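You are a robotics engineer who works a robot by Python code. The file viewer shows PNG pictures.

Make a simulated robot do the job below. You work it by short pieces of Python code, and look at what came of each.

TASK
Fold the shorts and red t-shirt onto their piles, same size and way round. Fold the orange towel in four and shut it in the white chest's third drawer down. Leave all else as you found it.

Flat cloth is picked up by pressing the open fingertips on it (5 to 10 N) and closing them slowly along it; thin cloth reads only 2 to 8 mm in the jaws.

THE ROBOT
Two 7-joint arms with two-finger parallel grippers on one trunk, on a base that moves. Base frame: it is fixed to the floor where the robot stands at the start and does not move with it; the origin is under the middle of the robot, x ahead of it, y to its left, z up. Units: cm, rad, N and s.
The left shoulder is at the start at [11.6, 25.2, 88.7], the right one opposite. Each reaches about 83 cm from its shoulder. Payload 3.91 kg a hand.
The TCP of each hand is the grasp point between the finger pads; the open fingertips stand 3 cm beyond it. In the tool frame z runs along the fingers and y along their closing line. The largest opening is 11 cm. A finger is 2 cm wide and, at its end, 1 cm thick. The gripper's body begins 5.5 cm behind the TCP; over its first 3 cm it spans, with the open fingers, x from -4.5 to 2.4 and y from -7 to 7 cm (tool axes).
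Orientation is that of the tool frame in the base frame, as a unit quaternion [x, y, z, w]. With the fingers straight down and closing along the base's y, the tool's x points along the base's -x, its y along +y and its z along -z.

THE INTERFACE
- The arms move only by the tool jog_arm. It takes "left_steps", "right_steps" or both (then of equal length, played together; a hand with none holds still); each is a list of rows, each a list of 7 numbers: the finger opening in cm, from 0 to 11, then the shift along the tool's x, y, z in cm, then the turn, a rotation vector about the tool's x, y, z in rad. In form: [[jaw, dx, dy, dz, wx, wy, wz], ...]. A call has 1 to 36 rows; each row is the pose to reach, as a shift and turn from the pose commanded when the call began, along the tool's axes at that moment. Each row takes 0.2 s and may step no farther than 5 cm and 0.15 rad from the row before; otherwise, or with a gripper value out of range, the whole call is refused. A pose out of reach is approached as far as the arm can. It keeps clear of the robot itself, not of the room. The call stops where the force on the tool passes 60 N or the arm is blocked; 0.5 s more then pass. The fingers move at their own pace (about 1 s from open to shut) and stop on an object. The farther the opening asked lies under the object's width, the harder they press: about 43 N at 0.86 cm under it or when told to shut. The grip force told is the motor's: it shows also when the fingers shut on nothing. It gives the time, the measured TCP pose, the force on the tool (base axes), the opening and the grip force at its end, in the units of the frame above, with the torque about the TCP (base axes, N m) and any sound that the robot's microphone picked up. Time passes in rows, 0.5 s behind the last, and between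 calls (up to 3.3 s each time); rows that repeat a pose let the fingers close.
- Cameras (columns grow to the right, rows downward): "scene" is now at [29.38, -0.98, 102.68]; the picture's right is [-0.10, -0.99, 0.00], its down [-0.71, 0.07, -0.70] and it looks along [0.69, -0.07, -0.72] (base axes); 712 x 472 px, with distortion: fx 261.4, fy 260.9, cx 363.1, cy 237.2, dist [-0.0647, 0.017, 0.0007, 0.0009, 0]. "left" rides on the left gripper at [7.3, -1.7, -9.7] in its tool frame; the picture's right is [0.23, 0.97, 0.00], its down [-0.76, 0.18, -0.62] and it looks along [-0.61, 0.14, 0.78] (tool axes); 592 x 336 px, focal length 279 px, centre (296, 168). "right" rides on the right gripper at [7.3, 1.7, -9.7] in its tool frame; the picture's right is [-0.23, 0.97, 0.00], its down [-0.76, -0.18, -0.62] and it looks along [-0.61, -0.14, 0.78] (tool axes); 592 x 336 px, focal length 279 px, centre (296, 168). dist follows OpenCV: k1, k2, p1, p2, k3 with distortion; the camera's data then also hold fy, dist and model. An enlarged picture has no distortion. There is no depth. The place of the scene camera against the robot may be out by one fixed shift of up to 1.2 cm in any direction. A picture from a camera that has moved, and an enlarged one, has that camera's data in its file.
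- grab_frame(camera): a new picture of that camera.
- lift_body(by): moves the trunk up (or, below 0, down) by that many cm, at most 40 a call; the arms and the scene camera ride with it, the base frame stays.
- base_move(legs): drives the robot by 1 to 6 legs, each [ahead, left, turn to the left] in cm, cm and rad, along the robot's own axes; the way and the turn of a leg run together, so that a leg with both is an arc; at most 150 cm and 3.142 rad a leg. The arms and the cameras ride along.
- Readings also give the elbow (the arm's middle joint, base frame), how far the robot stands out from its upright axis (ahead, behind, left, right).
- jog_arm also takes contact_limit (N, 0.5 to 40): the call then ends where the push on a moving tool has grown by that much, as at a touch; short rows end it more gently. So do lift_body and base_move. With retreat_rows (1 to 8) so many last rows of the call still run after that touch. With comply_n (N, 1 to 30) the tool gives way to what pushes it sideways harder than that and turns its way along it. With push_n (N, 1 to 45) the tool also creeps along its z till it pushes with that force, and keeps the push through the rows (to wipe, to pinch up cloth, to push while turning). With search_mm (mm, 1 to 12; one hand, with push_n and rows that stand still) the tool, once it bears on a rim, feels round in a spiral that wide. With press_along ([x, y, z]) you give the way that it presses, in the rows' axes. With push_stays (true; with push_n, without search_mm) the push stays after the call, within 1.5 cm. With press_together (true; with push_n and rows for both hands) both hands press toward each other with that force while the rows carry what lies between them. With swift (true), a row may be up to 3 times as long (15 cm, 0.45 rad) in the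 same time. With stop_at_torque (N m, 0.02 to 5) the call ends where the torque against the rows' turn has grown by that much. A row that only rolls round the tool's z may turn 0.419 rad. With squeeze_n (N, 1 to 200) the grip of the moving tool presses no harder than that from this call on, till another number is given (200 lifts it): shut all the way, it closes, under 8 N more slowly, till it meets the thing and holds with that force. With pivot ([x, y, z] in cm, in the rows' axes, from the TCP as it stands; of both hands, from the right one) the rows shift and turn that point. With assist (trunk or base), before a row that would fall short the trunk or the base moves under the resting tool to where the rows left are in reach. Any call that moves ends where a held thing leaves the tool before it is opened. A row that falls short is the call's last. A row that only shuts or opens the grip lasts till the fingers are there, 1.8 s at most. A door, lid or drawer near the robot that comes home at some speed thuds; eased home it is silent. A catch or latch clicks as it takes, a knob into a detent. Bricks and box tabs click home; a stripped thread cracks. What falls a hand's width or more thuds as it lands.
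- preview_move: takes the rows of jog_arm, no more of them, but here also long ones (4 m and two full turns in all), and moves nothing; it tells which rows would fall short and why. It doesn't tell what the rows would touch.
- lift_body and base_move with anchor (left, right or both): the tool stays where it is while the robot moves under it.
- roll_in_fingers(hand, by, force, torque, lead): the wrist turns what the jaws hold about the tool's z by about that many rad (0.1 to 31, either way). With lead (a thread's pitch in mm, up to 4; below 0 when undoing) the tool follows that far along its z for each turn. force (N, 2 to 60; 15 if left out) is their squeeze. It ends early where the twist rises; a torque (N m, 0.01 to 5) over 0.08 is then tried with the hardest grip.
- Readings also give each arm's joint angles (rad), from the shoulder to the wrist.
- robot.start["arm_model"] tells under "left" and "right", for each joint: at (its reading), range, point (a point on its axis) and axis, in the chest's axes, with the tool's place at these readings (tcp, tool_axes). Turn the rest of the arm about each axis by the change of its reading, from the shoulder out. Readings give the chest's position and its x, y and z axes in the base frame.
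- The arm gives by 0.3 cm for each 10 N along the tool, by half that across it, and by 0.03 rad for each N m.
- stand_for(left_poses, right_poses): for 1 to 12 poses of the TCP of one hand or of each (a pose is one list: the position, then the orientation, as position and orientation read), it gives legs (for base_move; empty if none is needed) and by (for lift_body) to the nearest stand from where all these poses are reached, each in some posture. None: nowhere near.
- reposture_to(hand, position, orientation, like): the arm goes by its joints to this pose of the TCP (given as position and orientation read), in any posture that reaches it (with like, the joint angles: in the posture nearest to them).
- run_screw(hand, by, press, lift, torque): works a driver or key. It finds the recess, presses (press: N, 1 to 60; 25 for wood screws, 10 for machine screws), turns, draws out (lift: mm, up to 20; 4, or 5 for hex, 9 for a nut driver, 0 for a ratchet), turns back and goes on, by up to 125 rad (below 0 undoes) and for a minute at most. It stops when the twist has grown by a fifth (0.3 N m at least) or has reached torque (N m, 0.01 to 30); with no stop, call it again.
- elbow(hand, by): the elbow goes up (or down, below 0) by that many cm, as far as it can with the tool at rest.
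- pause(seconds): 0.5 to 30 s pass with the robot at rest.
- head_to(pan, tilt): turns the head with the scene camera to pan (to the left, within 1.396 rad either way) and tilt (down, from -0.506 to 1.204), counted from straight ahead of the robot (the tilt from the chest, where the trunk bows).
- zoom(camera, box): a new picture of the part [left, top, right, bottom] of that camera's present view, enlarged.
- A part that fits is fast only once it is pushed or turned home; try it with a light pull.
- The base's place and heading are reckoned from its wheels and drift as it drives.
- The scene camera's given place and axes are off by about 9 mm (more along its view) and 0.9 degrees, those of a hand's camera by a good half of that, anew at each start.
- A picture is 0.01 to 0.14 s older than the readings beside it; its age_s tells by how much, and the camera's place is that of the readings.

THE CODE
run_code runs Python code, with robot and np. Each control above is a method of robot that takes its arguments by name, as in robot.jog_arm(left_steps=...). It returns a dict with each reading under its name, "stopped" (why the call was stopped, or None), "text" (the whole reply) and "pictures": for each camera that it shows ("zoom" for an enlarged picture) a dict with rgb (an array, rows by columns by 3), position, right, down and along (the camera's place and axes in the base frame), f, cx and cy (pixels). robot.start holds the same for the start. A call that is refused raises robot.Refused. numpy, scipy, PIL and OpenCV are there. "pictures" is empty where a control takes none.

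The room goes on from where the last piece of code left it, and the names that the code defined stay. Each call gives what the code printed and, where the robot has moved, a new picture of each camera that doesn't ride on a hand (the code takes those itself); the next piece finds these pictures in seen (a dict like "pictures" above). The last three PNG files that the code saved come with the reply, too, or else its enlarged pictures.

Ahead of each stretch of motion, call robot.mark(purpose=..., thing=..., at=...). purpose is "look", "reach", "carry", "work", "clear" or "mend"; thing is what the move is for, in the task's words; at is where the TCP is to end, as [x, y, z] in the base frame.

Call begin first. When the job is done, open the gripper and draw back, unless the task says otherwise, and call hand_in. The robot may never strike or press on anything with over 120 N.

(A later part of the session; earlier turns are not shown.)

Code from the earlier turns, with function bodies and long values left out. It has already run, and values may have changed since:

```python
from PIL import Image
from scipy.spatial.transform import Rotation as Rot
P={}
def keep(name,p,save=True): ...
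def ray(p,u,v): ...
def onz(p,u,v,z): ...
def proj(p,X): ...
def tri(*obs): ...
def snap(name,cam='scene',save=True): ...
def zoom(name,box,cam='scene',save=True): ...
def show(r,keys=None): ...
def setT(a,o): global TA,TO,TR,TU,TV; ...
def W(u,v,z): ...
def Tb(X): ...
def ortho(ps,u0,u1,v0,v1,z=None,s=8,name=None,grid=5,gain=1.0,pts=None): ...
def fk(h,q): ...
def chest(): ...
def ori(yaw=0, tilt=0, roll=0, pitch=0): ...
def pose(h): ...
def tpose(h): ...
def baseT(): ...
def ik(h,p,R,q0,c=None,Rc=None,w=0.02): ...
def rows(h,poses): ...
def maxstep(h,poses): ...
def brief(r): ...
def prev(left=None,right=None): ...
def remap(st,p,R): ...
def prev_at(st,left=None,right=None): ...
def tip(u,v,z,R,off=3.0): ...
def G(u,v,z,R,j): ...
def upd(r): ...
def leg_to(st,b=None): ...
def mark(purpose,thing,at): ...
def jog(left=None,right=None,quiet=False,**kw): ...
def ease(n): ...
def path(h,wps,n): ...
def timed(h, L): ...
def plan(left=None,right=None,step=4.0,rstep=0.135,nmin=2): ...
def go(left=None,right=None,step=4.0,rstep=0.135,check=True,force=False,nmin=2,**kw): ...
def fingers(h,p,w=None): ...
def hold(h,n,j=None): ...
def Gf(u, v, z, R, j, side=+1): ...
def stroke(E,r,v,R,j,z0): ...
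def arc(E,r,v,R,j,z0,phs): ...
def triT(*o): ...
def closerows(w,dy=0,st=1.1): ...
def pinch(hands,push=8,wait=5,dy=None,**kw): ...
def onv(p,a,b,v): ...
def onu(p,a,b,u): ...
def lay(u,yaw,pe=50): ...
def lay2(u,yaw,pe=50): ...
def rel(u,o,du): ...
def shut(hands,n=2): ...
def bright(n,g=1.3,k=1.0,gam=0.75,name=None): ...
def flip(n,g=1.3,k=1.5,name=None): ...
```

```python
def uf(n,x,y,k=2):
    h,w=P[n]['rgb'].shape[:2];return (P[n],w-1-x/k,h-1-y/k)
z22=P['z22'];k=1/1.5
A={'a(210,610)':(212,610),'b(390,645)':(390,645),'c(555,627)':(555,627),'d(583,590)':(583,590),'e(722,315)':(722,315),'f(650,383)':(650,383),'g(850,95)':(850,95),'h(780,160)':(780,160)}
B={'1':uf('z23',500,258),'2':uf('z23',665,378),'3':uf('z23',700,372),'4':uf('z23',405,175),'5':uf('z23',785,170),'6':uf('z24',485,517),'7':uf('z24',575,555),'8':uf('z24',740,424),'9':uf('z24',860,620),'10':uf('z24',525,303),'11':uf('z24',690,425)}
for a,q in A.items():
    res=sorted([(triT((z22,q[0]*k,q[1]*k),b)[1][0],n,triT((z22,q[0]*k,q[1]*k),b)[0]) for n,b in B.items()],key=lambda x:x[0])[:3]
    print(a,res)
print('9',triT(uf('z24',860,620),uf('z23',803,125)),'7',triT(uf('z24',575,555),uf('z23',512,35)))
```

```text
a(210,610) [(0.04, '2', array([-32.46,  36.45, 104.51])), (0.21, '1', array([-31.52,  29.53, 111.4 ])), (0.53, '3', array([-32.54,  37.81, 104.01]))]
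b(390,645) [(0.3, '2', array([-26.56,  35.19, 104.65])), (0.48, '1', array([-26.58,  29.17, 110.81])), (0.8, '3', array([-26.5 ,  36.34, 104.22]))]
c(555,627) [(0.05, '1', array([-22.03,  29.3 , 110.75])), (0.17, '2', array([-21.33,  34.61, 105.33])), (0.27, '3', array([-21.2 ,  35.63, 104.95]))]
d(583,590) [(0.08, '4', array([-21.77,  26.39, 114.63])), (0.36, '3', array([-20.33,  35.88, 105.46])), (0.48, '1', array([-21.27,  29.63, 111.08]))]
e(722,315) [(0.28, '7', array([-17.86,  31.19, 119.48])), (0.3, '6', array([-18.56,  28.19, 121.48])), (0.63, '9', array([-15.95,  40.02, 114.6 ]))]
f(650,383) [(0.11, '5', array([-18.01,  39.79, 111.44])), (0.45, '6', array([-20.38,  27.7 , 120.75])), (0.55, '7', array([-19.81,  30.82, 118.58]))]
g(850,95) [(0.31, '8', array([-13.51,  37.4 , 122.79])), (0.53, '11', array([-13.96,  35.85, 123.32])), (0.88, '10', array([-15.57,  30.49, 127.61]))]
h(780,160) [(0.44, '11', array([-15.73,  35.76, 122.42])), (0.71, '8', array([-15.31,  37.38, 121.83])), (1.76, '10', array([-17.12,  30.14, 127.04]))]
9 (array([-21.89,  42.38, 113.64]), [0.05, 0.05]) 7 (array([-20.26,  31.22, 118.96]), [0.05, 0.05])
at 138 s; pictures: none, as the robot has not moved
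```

```python
def tipT(h):
    p,R=tpose(h);return p+3*R[:,2]
tl=tipT('left');print(tl)
mark('reach','red t-shirt',(4,31,110))
r=go(left=[G(tl[0]-2,tl[1]-2,tl[2],ori(yaw=-115,tilt=66),0)],right=[G(4,29,109,ori(yaw=88,tilt=70),9)],step=3,rstep=0.11)
if r:
    snap('s19',save=False);c=proj(P['s19'],W(tl[0]-2,tl[1]-2,118))[0]
    zoom('z25',(c[0]-110,c[1]-75,c[0]+110,c[1]+75),save=False);bright('z25',k=1.5)
    snap('r17','right',False);zoom('z26',(130,0,470,210),'right',save=False);flip('z26',k=2,g=1.1)
```

```text
[-22.08  32.3  151.08]
PREVIEW: left hand would fall short: row 12, 13, 14 (row 12: the arm is stretched; short by 0.3 cm and 0.087 rad; no clear posture reaches the last pose from here; it does with the base 10.0 cm ahead and 0.0 to the left; it does with the tool turned by [0.192, -0.07, 0.471] rad about the base axes; with assist the robot looks for a place from which the rows are in reach)
at 138 s; pictures: scene
```

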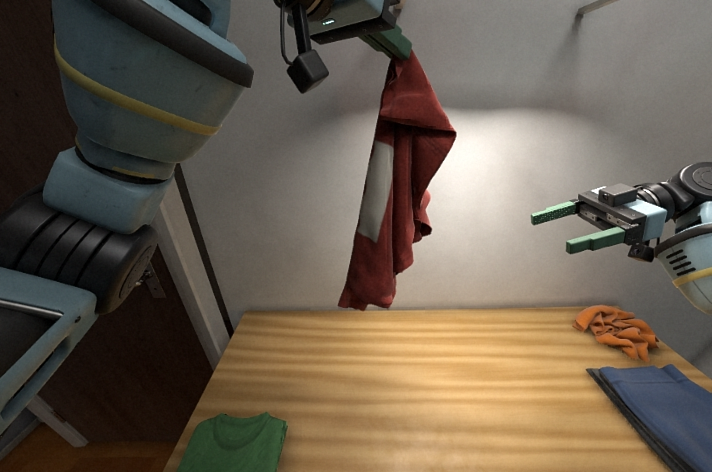

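```python
tl=np.array([-24,22,137.])
r=go(left=[G(*tl,ori(yaw=-120,tilt=66),0)],right=[G(2,21,96,ori(yaw=88,tilt=70),9)],step=3,rstep=0.11)
if r:
    snap('s19',save=False);c=proj(P['s19'],W(tl[0],tl[1],105))[0]
    zoom('z25',(c[0]-110,c[1]-75,c[0]+110,c[1]+75),save=False);bright('z25',k=1.5)
    snap('r17','right',False);zoom('z26',(130,0,470,210),'right',save=False);flip('z26',k=2,g=1.1)
```

```text
left: T[-26.48  23.41 138.28] z-ax[ 0.79 -0.46 -0.41] y-ax[ 0.51  0.86 -0.  ] F[ 0.09 -0.11 -1.2 ] w=0.23 g=43.1
right: T[ 4.78 21.   97.08] z-ax[-0.94  0.04 -0.34] y-ax[-0.04 -1.   -0.  ] F[-0.29  0.22  0.  ] w=9.01 g=0.0
t 141.4 base [-26.76 -19.41  -0.  ] {'stopped': None, "left joints allow a turn about the tool's z of": [2.269, -4.014], "right joints allow a turn about the tool's z of": [4.712, -1.571]}
at 143 s; pictures: scene, z25.png, z26.png
```

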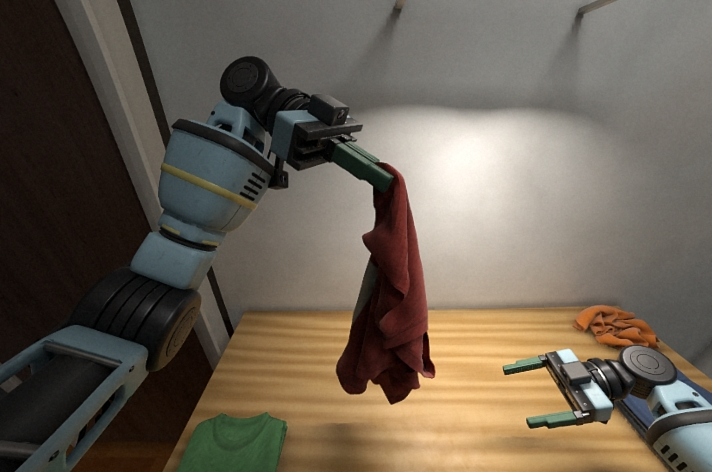

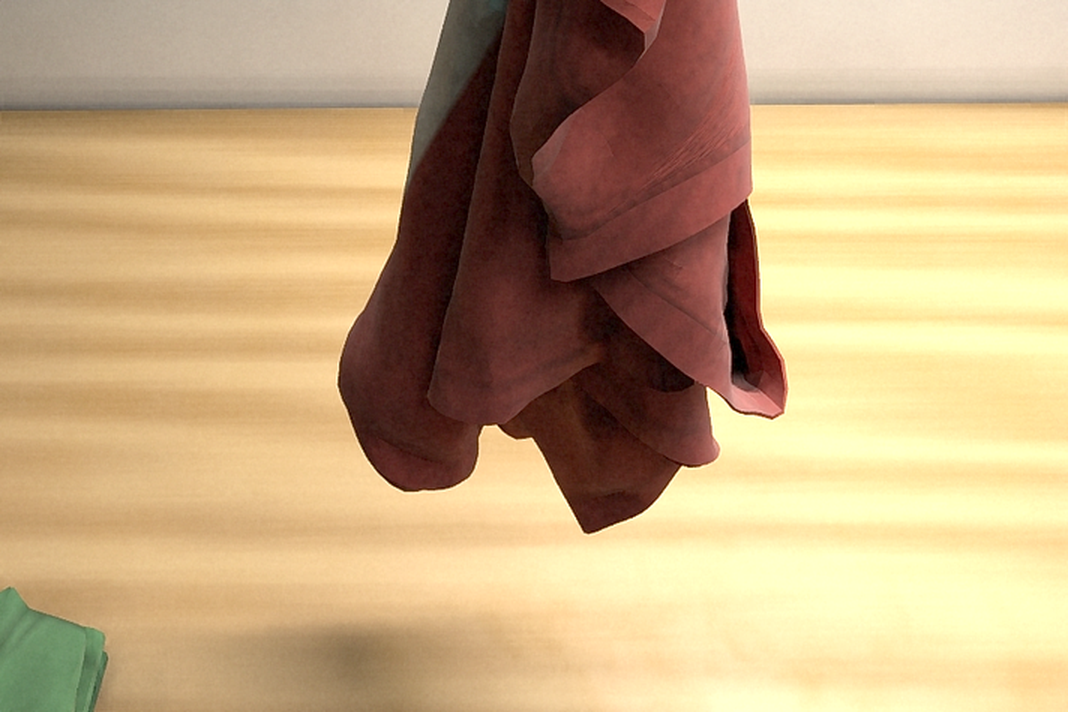

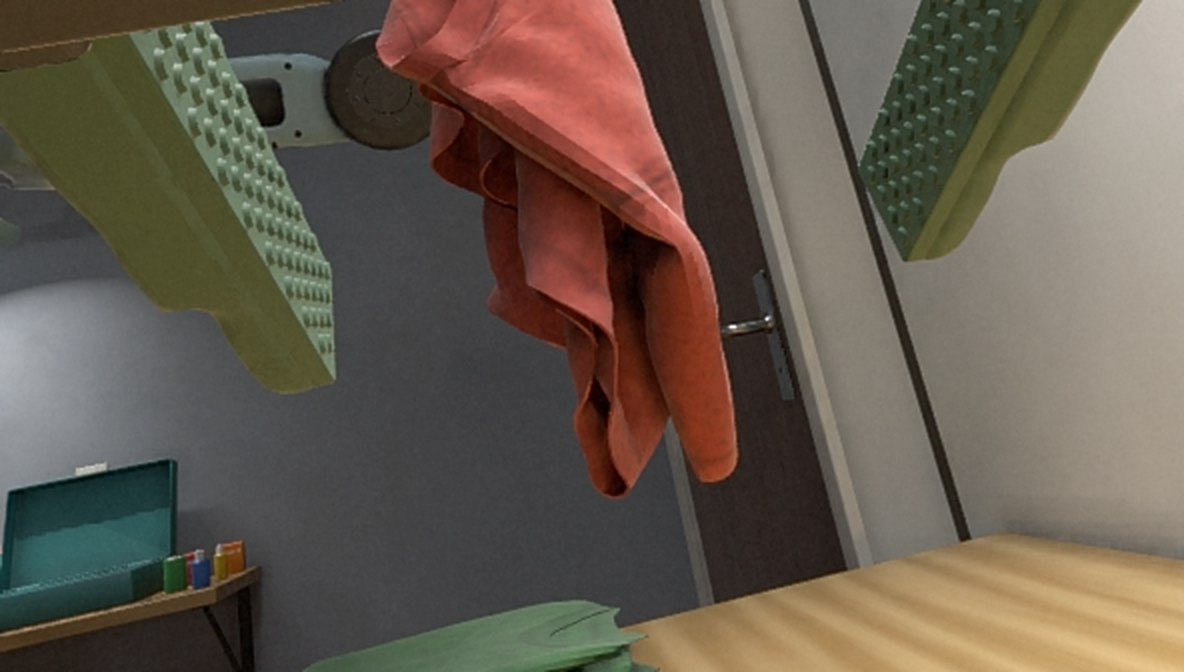

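```python
print('T2 guess',onu(*uf('z26',715,480),-22),'S2',onu(*uf('z26',680,235),-15),'H2',triT(uf('z26',615,495),(P['z25'],587/1.5,532/1.5)))
r=go(right=[G(-9,27,92,ori(yaw=84,tilt=68),4)],step=3)
if r:
    snap('r18','right',False);zoom('z27',(130,0,470,210),'right',save=False);flip('z27',k=2,g=1.1)
```

```text
T2 guess [-22.   27.6  90.6] S2 [-15.    26.84  99.49] H2 (array([-21.03,  23.1 ,  90.86]), [0.28, 0.28])
left: T[-26.43  23.41 138.25] z-ax[ 0.79 -0.46 -0.41] y-ax[ 0.5   0.86 -0.  ] F[ 0.08 -0.31 -1.2 ] w=0.23 g=42.7
right: T[-6.28 26.79 93.12] z-ax[-0.92  0.09 -0.37] y-ax[-0.1  -0.99  0.  ] F[-0.09  0.21  0.1 ] w=3.98 g=0.1
t 144.3 base [-26.76 -19.41  -0.  ] {'stopped': None, "right joints allow a turn about the tool's z of": [4.538, -1.571]}
at 144 s; pictures: scene, z27.png
```

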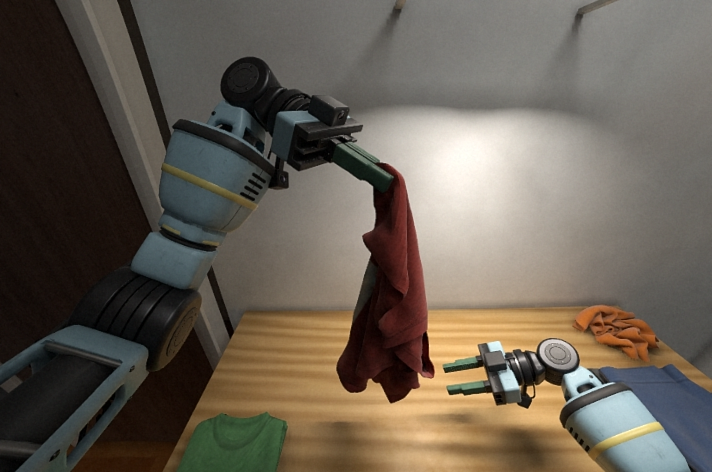

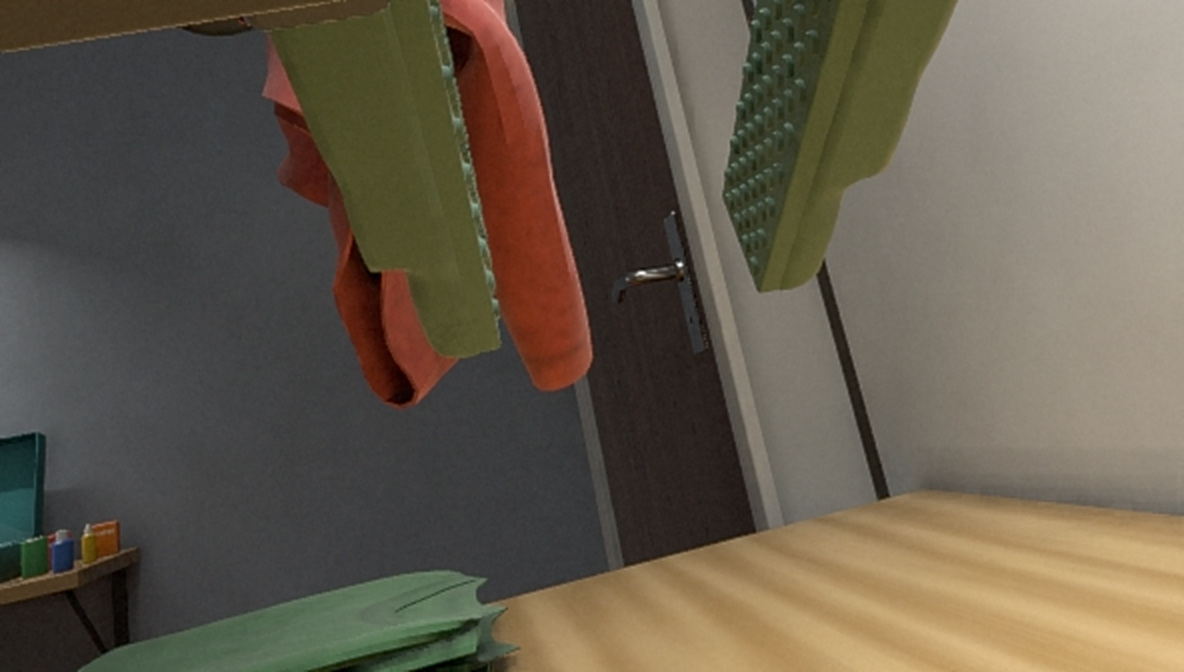

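```python
print('T2',triT(uf('z26',716,482),uf('z27',556,389)),triT(uf('z27',556,389),(P['z25'],520/1.5,437/1.5)))
print('H2',triT(uf('z26',615,496),uf('z27',400,407)),triT(uf('z27',400,407),(P['z25'],587/1.5,532/1.5)))
for u in [-21,-23,-25,-27]:
    X=onu(*uf('z27',556,389),u);print(X,proj(P['z25'],W(*X))*1.5,onu(*uf('z26',716,482),u))
```

```text
T2 (array([-23.48,  28.02,  90.45]), [0.08, 0.08]) (array([-23.77,  27.84,  90.33]), [0.33, 0.33])
H2 (array([-21.57,  23.4 ,  90.92]), [0.0, 0.0]) (array([-21.04,  23.16,  90.76]), [0.29, 0.29])
[-21.    27.73  90.47] [[577.99 429.88]] [-21.   27.4  90.6]
[-23.    28.01  90.49] [[536.44 423.95]] [-23.    27.85  90.43]
[-25.    28.3   90.52] [[495.23 418.06]] [-25.    28.3   90.27]
[-27.    28.58  90.54] [[454.36 412.23]] [-27.    28.75  90.1 ]
at 144 s; pictures: none, as the robot has not moved
```

```python
tl0=tipT('left');T2=np.array([-23.5,28.0,90.4])
tl=np.array([-24,16,153.]);T2n=T2+tl-tl0
Rg=ori(yaw=80,tilt=120)
d=np.array([0.68,-0.1,0.73]);nrm=np.array([-0.73,0.12,0.68])
g=T2n+2.0*d+2.6*nrm;pre=g-9*Rg[:,2];print(g,pre)
print(prev(left=[G(*tl,ori(yaw=-120,tilt=70),0)]*2,right=[G(*pre,Rg,4),G(*g,Rg,4)])['text'])
r=go(left=[G(*tl,ori(yaw=-120,tilt=70),0)],right=[G(*pre,Rg,4.5)],step=2.5)
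if r:
    snap('s20',save=False);c=proj(P['s20'],W(*T2n))[0]
    zoom('z28',(c[0]-90,c[1]-70,c[0]+90,c[1]+50),save=False);bright('z28',k=1.3)
    snap('r19','right',False);zoom('z29',(130,0,470,210),'right',save=False);flip('z29',k=2,g=1.1)
```

```text
[-23.97  22.08 109.61] [-16.29  20.72 105.11]
every row is in reach
left: T[-26.47  17.36 154.02] z-ax[ 0.82 -0.47 -0.34] y-ax[0.5  0.87 0.  ] F[ 0.29 -0.22 -1.3 ] w=0.23 g=42.6
right: T[-13.81  20.21 103.51] z-ax[-0.85  0.15  0.5 ] y-ax[-0.17 -0.98 -0.  ] F[ 0.11  0.09 -0.1 ] w=4.29 g=0.0
t 146.8 base [-26.76 -19.41  -0.  ] {'stopped': None, "left joints allow a turn about the tool's z of": [2.618, -3.84], "right joints allow a turn about the tool's z of": [4.887, -1.571]}
at 148 s; pictures: scene, z28.png, z29.png
```

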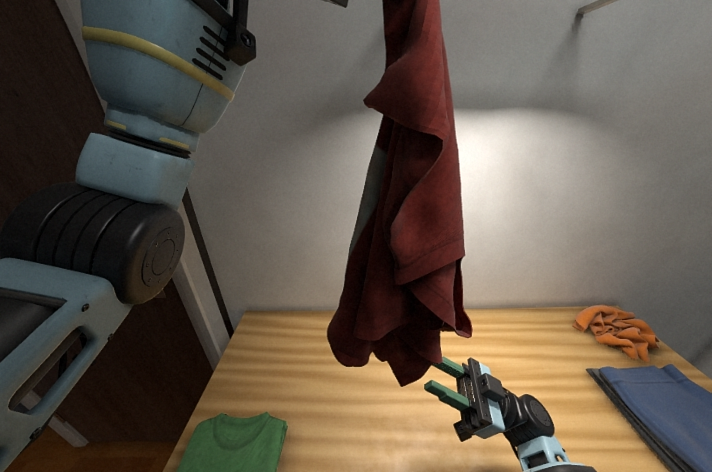

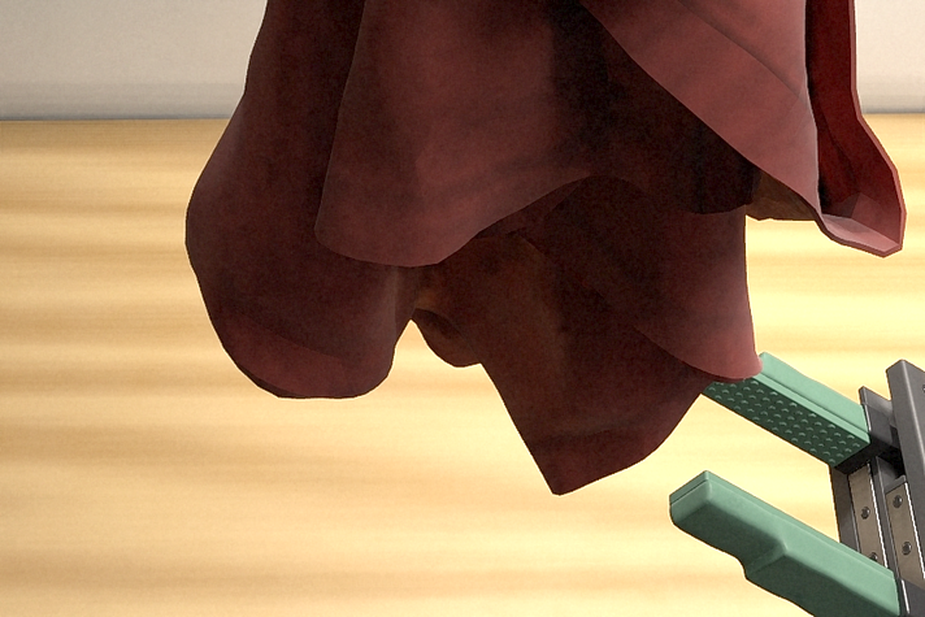

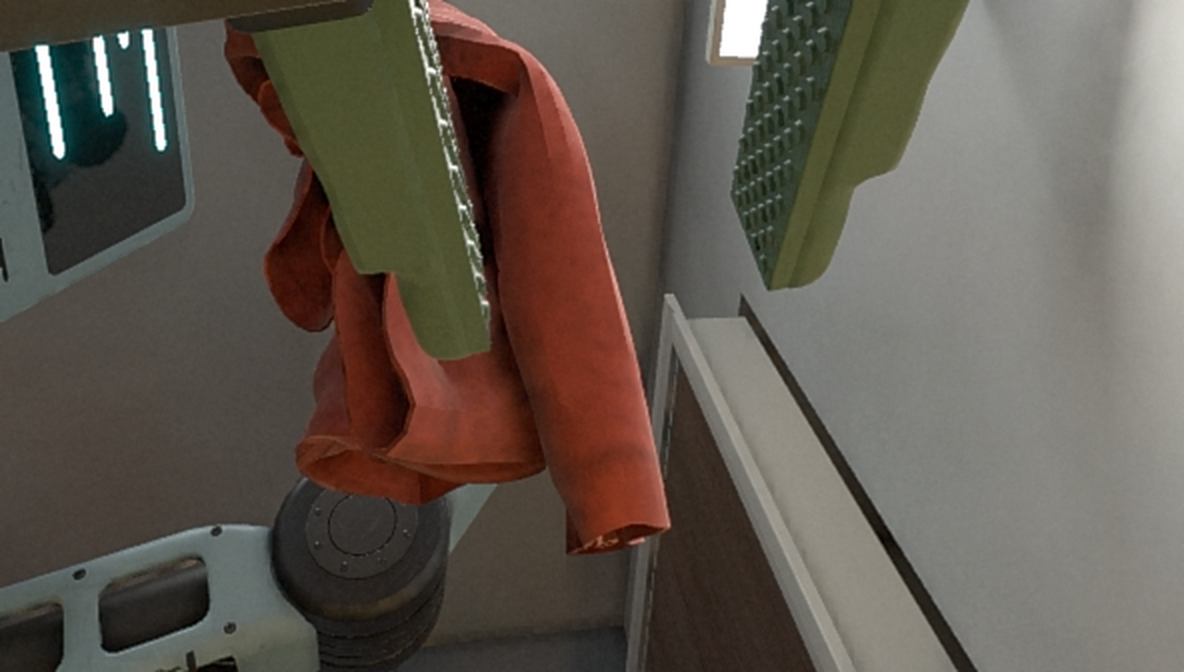

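```python
X,e=triT(uf('z29',630,524),(P['z28'],462/1.3,366/1.3));print(X,e,T2n)
print(onu(*uf('z29',630,524),-23.5))
if e[0]<0.6 and np.linalg.norm(X-T2n)<2:
    X=onu(*uf('z29',630,524),X[0])
    g=X+2.0*d+2.7*nrm;print(g)
    r=go(right=[G(*(g-4*Rg[:,2]),Rg,4.0),G(*g,Rg,3.8)],step=2)
    snap('r19','right',False);flip('r19',k=1.6,g=1.1)
```

```text
[-23.23  21.77 106.16] [0.24, 0.24] [-23.43  21.97 106.38]
[-23.5   22.04 106.71]
[-23.84  22.08 109.74]
left: T[-26.42  17.34 154.09] z-ax[ 0.82 -0.47 -0.34] y-ax[0.5  0.87 0.  ] F[ 0.29 -0.22 -1.7 ] w=0.23 g=42.9
right: T[-21.28  21.6  108.29] z-ax[-0.85  0.15  0.5 ] y-ax[-0.17 -0.99  0.  ] F[ 0.01  0.1  -0.1 ] w=3.71 g=0.1
t 149.7 base [-26.76 -19.41  -0.  ] {'stopped': None, "right joints allow a turn about the tool's z of": [4.887, -1.396]}
at 150 s; pictures: scene, r19.png
```

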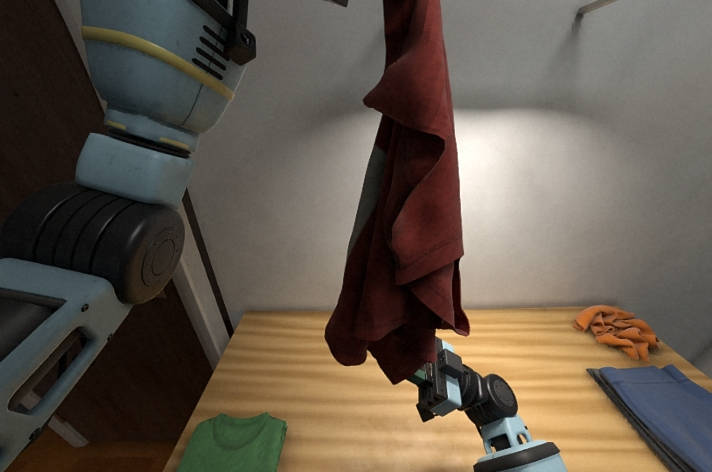

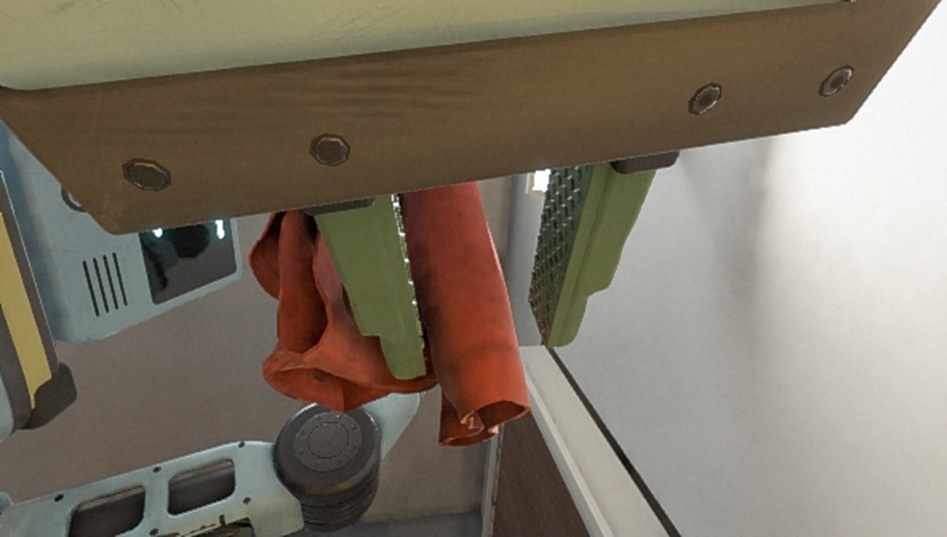

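```python
shut(['right']);snap('r20','right',False);flip('r20',k=1.6,g=1.1)
```

```text
left: T[-26.44  17.34 154.09] z-ax[ 0.82 -0.47 -0.34] y-ax[0.5  0.87 0.  ] F[ 0.19 -0.21 -1.7 ] w=0.23 g=43.1
right: T[-21.26  21.61 108.26] z-ax[-0.85  0.15  0.5 ] y-ax[-0.17 -0.99  0.  ] F[ 0.11  0.19 -0.1 ] w=0.23 g=43.2
t 151.4 base [-26.76 -19.41  -0.  ] {'stopped': None, "right joints allow a turn about the tool's z of": [4.887, -1.396]}
at 152 s; pictures: scene, r20.png
```

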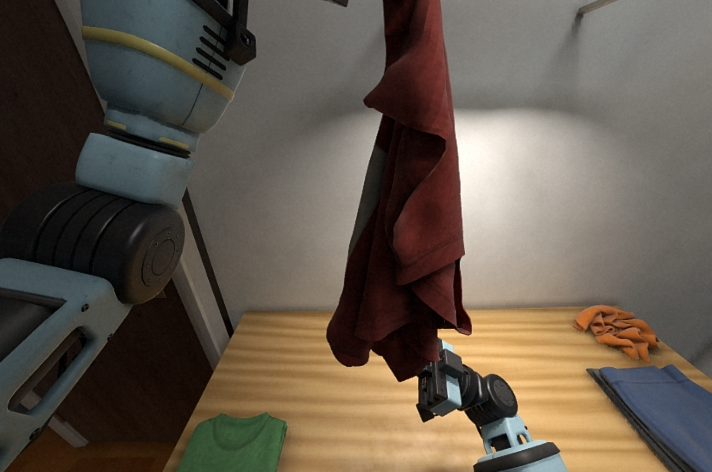

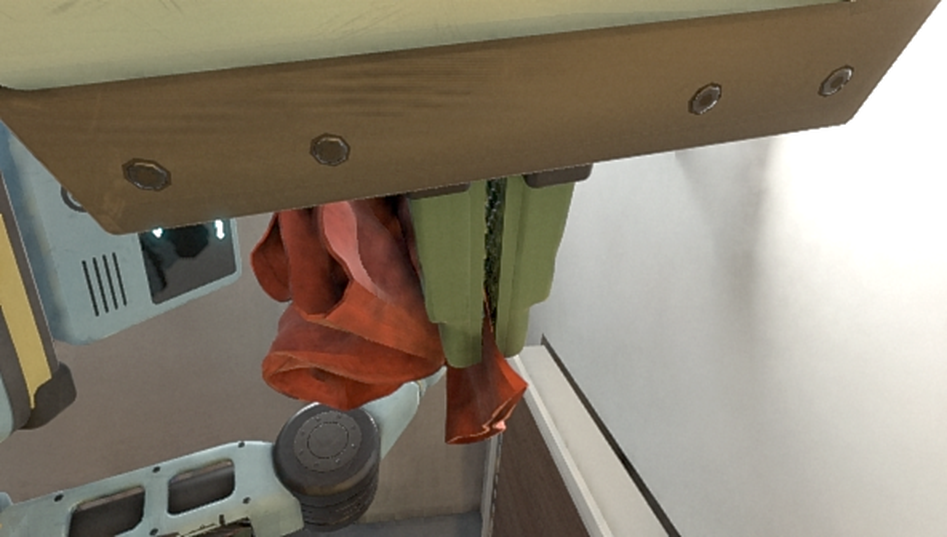

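```python
mark('work','red t-shirt',(-7,26,134))
r=go(left=[G(-35,21,146,ori(yaw=-100,tilt=62),0),G(-46,26,133,ori(yaw=-80,tilt=50),0)],right=[G(-12,23,117,ori(yaw=84,tilt=88),0),G(-6,26,133,ori(yaw=85,tilt=42),0)],step=3,rstep=0.11)
if r:
    snap('s21',save=False);zoom('z30',(200,130,560,400),save=False);bright('z30',k=1.5)
```

```text
left: T[-48.18  25.56 134.83] z-ax[ 0.75  0.13 -0.64] y-ax[-0.17  0.99 -0.01] F[ 0.3  -0.02 -1.  ] w=0.23 g=42.9
right: T[ -4.04  25.73 135.27] z-ax[-0.66  0.06 -0.75] y-ax[-0.09 -1.   -0.  ] F[-0.28  0.32 -0.2 ] w=0.23 g=43.3
t 155.6 base [-26.76 -19.41  -0.  ] {'stopped': None, "left joints allow a turn about the tool's z of": [2.618, -3.491], "right joints allow a turn about the tool's z of": [3.665, -2.443]}
at 157 s; pictures: scene, z30.png
```

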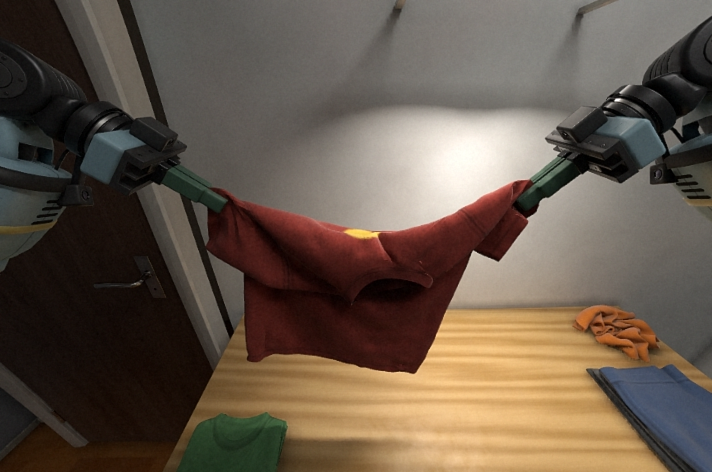

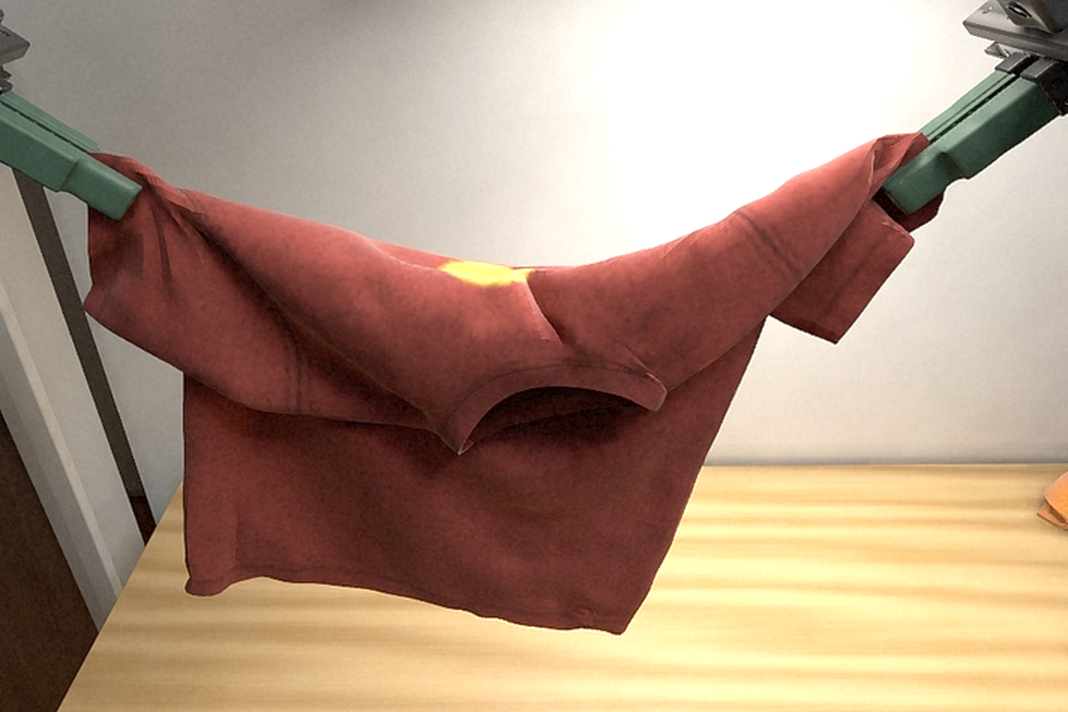

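```python
z30=P['z30']
print('H1',onv(z30,190/1.5,592/1.5,26),'H2',onv(z30,625/1.5,632/1.5,26),'armpit2',onv(z30,768/1.5,317/1.5,26))
mark('work','red t-shirt',(-20,24,150))
r=go(left=[G(-45,25,125,ori(yaw=-82,tilt=62),0),G(-36,24,116,ori(yaw=-85,tilt=80),0)],right=[G(-12,25,143,ori(yaw=85,tilt=50),0),G(-20,24,150,ori(yaw=85,tilt=58),0)],step=3,rstep=0.11)
if r:
    o=ori(yaw=-85,tilt=80)
    jog(left=[G(-36,24,116,o,4)]*2,quiet=True)
    r=go(left=[G(-46,24,112,o,5)],step=3)
    snap('s22',save=False);zoom('z31',(270,150,540,350),save=False);bright('z31',k=1.5)
    snap('l21','left',False);zoom('z32',(130,0,470,210),'left',save=False);flip('z32',k=2,g=1.1)
```

```text
H1 [-49.74  26.   100.43] H2 [-15.81  26.    95.41] armpit2 [-10.36  26.   125.22]
left: T[-38.84  23.79 116.56] z-ax[ 0.98  0.09 -0.17] y-ax[-0.09  1.    0.  ] F[ 0.28 -0.32 -0.8 ] w=0.23 g=42.7
right: T[-17.43  23.74 151.66] z-ax[-0.85  0.07 -0.53] y-ax[-0.09 -1.    0.  ] F[-0.19  0.21 -0.7 ] w=0.23 g=42.5
t 159.9 base [-26.76 -19.41  -0.  ] {'stopped': None, "left joints allow a turn about the tool's z of": [2.269, -4.363], "right joints allow a turn about the tool's z of": [3.491, -2.793]}
left: T[-49.05  23.72 112.61] z-ax[ 0.98  0.08 -0.18] y-ax[-0.09  1.    0.  ] F[ 0.49 -0.13 -1.2 ] w=4.84 g=0.1
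right: T[-17.45  23.74 151.62] z-ax[-0.85  0.07 -0.53] y-ax[-0.09 -1.    0.  ] F[-0.19  0.21 -0.7 ] w=0.23 g=42.6
t 162.8 base [-26.76 -19.41  -0.  ] {'stopped': None, "left joints allow a turn about the tool's z of": [2.094, -4.538]}
at 165 s; pictures: scene, z31.png, z32.png
```

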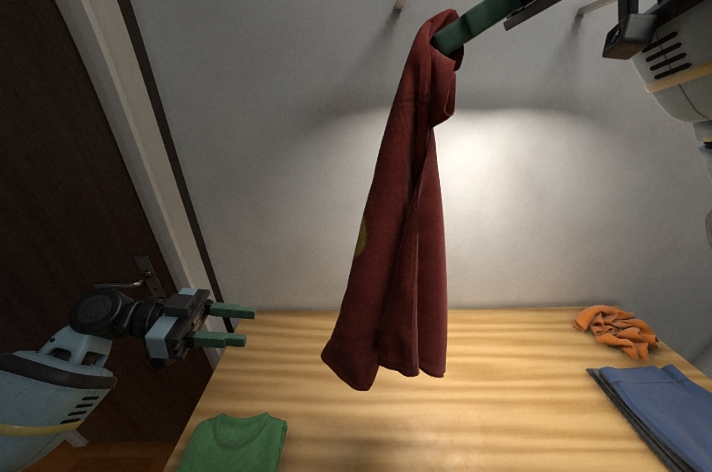

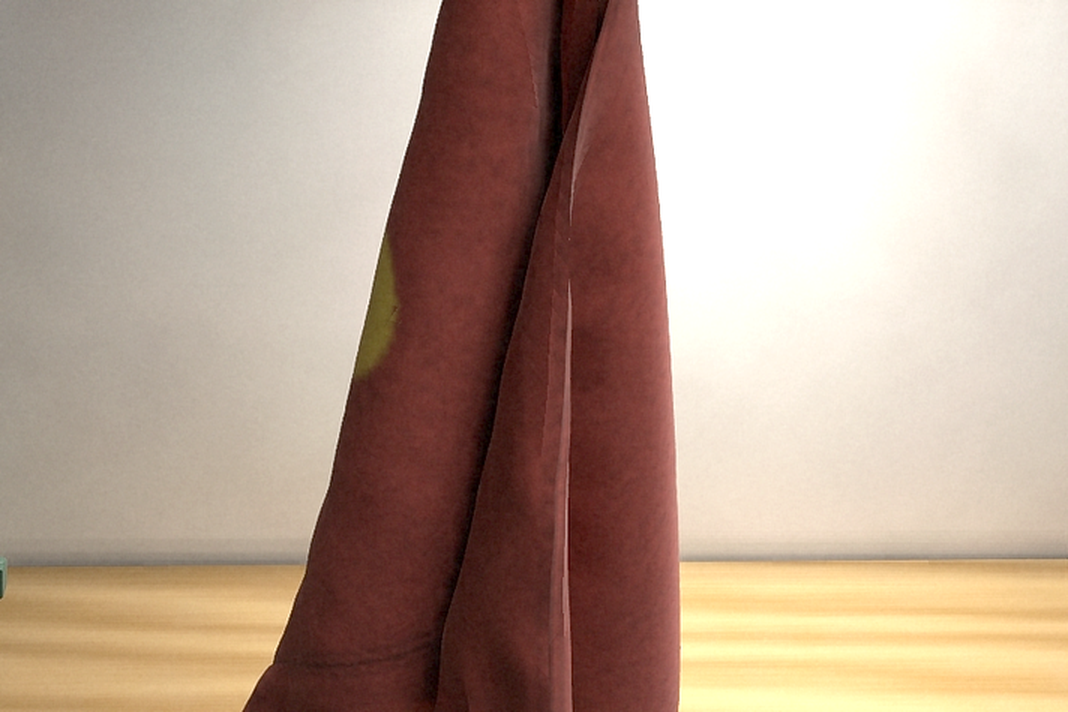

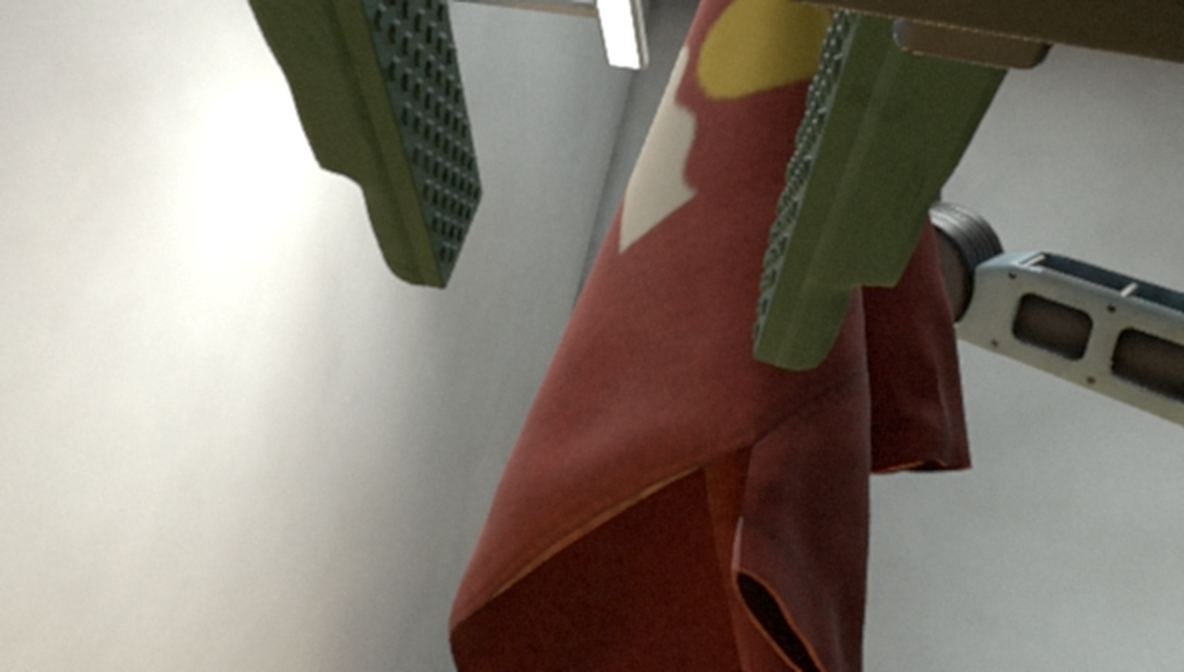

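```python
zoom('z33',(305,300,465,405),save=False);bright('z33',k=1.5)
zoom('z34',(370,0,510,170),save=False);bright('z34',k=1.5)
flip('l21',k=2,g=1.1)
print('H2?',triT((P['s22'],417,376),uf('z32',970,467)))
```

```text
H2? (array([-20.12,  12.66, 115.29]), [0.04, 0.04])
at 165 s; pictures: z33.png, z34.png, l21.png
```

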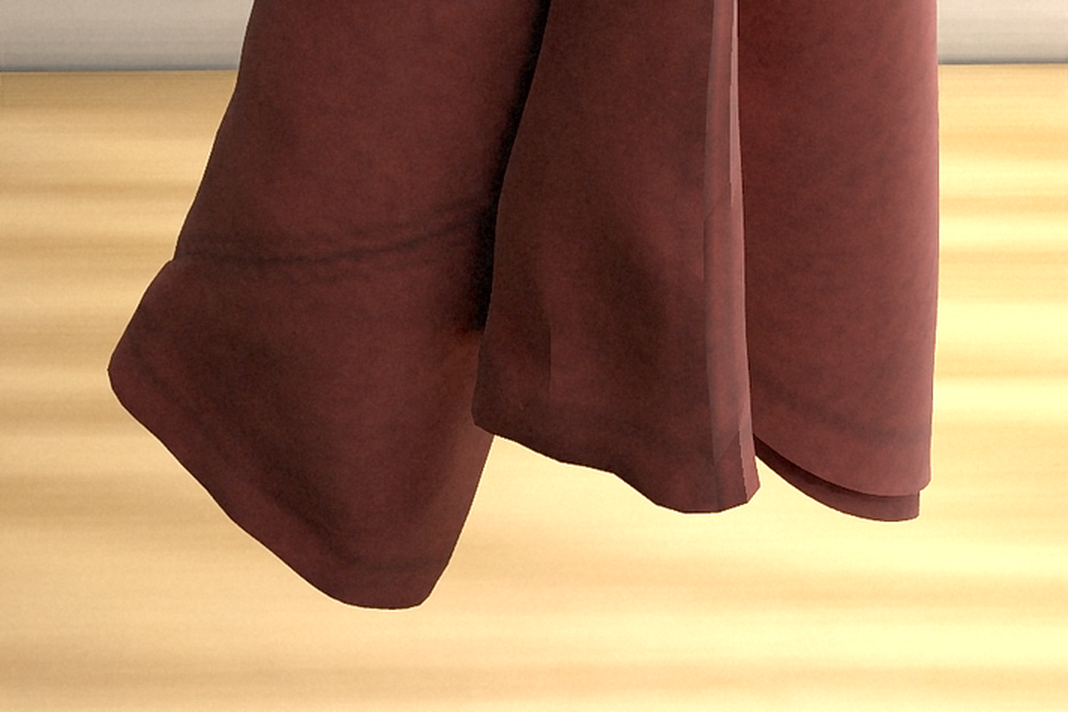

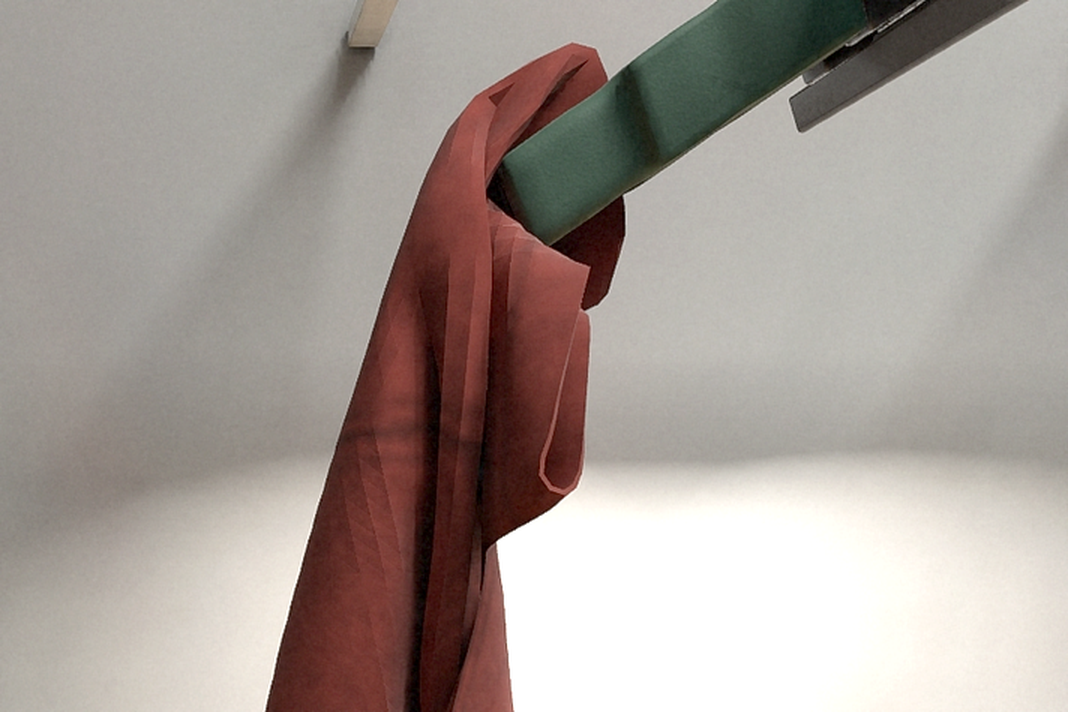

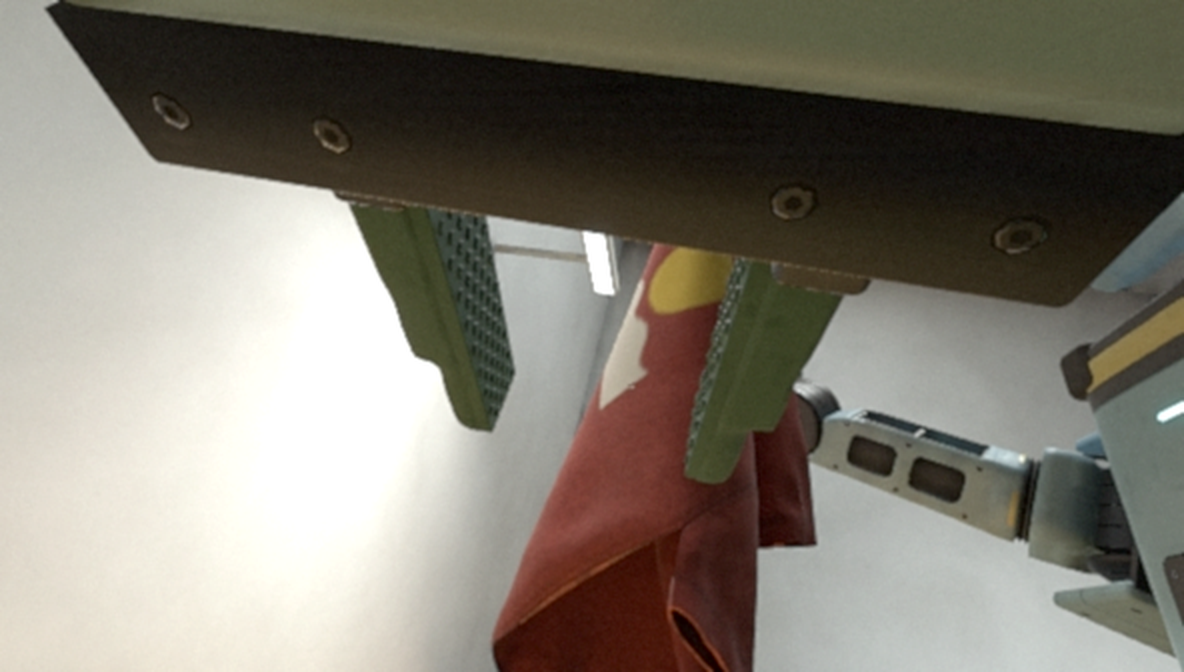

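```python
tr0=tipT('right');H2=np.array([-20.1,12.7,115.3])
tr=np.array([-17,32,150.]);Rz=Rot.from_rotvec([0,0,np.radians(-70)]).as_matrix()
H2n=tr+Rz@(H2-tr0);print(H2n)
Rg=ori(yaw=-45,tilt=118)
pre=H2n+np.array([0,0,1.5])-7*Rg[:,2]
mark('reach','red t-shirt',H2n)
r=go(left=[G(*pre,Rg,4.5)],right=[G(*tr,ori(yaw=15,tilt=58),0)],step=2.5,rstep=0.09)
if r:
    snap('s23',save=False);c=proj(P['s23'],W(*H2n))[0]
    zoom('z35',(c[0]-80,c[1]-55,c[0]+80,c[1]+55),save=False);bright('z35',k=1.5)
    snap('l22','left',False);zoom('z36',(130,0,470,210),'left',save=False);flip('z36',k=2,g=1.1)
```

```text
[-27.61  28.25 115.26]
left: T[-33.85  21.97 112.06] z-ax[0.63 0.62 0.47] y-ax[-0.7   0.71 -0.  ] F[ 1.37 -0.49 -1.2 ] w=4.52 g=0.0
right: T[-16.39  29.53 151.56] z-ax[-0.22  0.82 -0.53] y-ax[-0.96 -0.26 -0.  ] F[-0.21 -0.19 -0.7 ] w=0.23 g=43.0
t 168.9 base [-26.76 -19.41  -0.  ] {'stopped': None, "left joints allow a turn about the tool's z of": [0.873, -5.411], "right joints allow a turn about the tool's z of": [2.443, -3.84]}
at 170 s; pictures: scene, z35.png, z36.png
```

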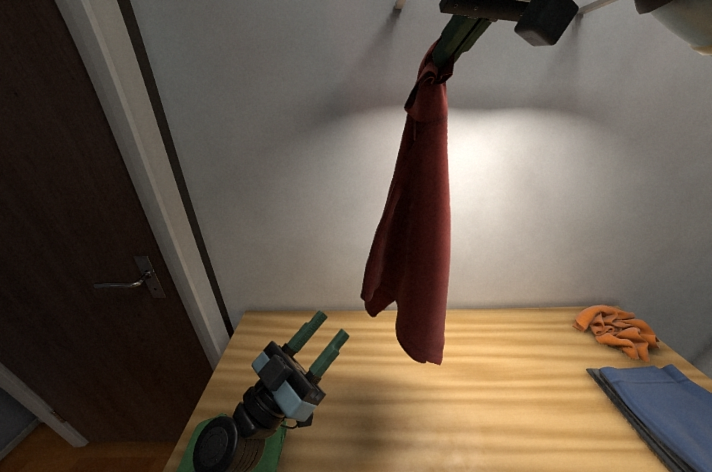

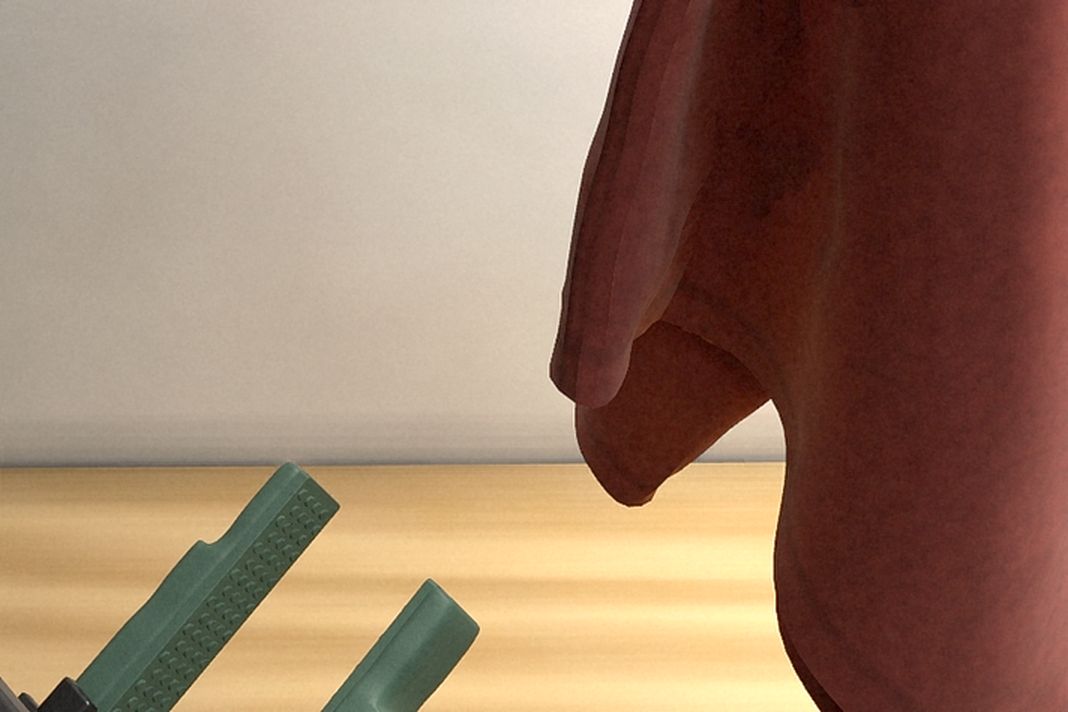

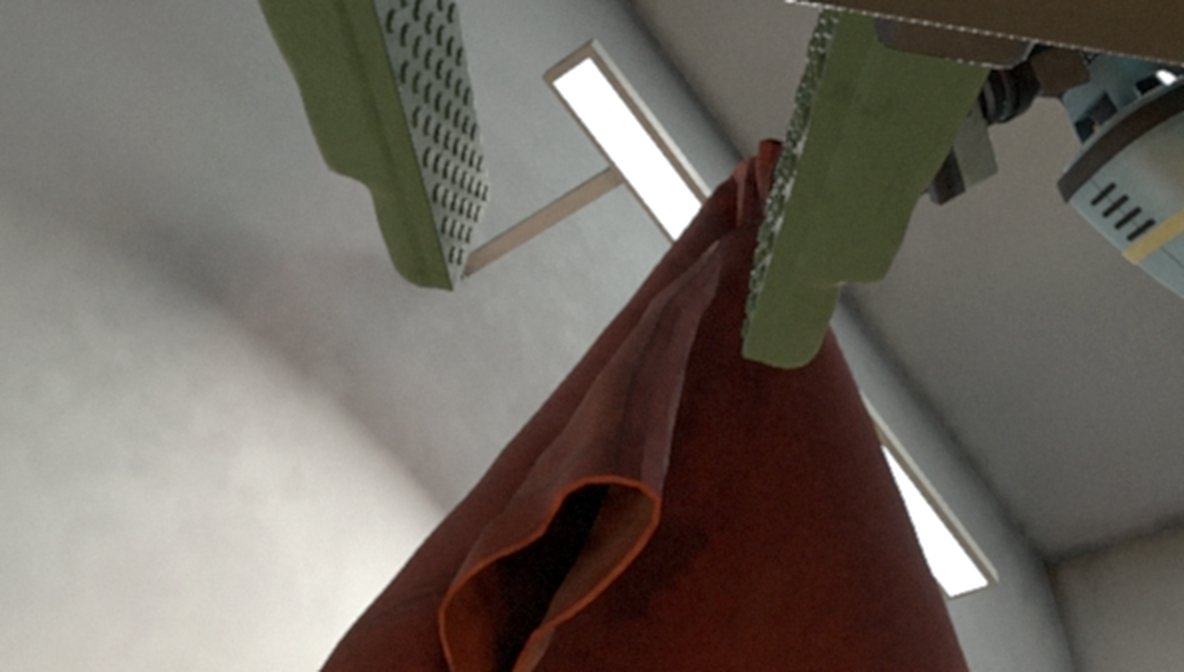

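```python
X,e=triT(uf('z36',612,480),(P['z35'],570/1.5,396/1.5));print(X,e)
def onzT(p,a,b,z): return Tb(onz(p,a,b,z))
X=onzT(*uf('z36',612,480),X[2]);print(X,'further',onzT(*uf('z36',480,660),X[2]+0.3),onzT(*uf('z36',520,590),X[2]+0.2))
```

```text
[-27.03  27.42 114.62] [0.39, 0.39]
[-27.46  27.44 114.62] further [-24.4   34.02 114.92] [-25.81  31.46 114.82]
at 170 s; pictures: none, as the robot has not moved
```

```python
Rg=ori(yaw=-28,tilt=125);g=np.array([-25.8,30.0,117.3])
r=go(left=[G(*(g-5.5*Rg[:,2]),Rg,4.6),G(*g,Rg,4.4)],step=2)
if r:
    snap('l23','left',False);flip('l23',k=1.6,g=1.1)
    shut(['left']);snap('l24','left',False);flip('l24',k=1.6,g=1.1)
```

```text
PREVIEW: left hand would fall short: row 4, 5, 6, 7, 8 (row 4: the arm would meet the robot's body; short by 0.7 cm and 0.035 rad; another posture of the arm reaches the last pose; with assist the robot looks for a place from which the rows are in reach)
at 170 s; pictures: scene
```

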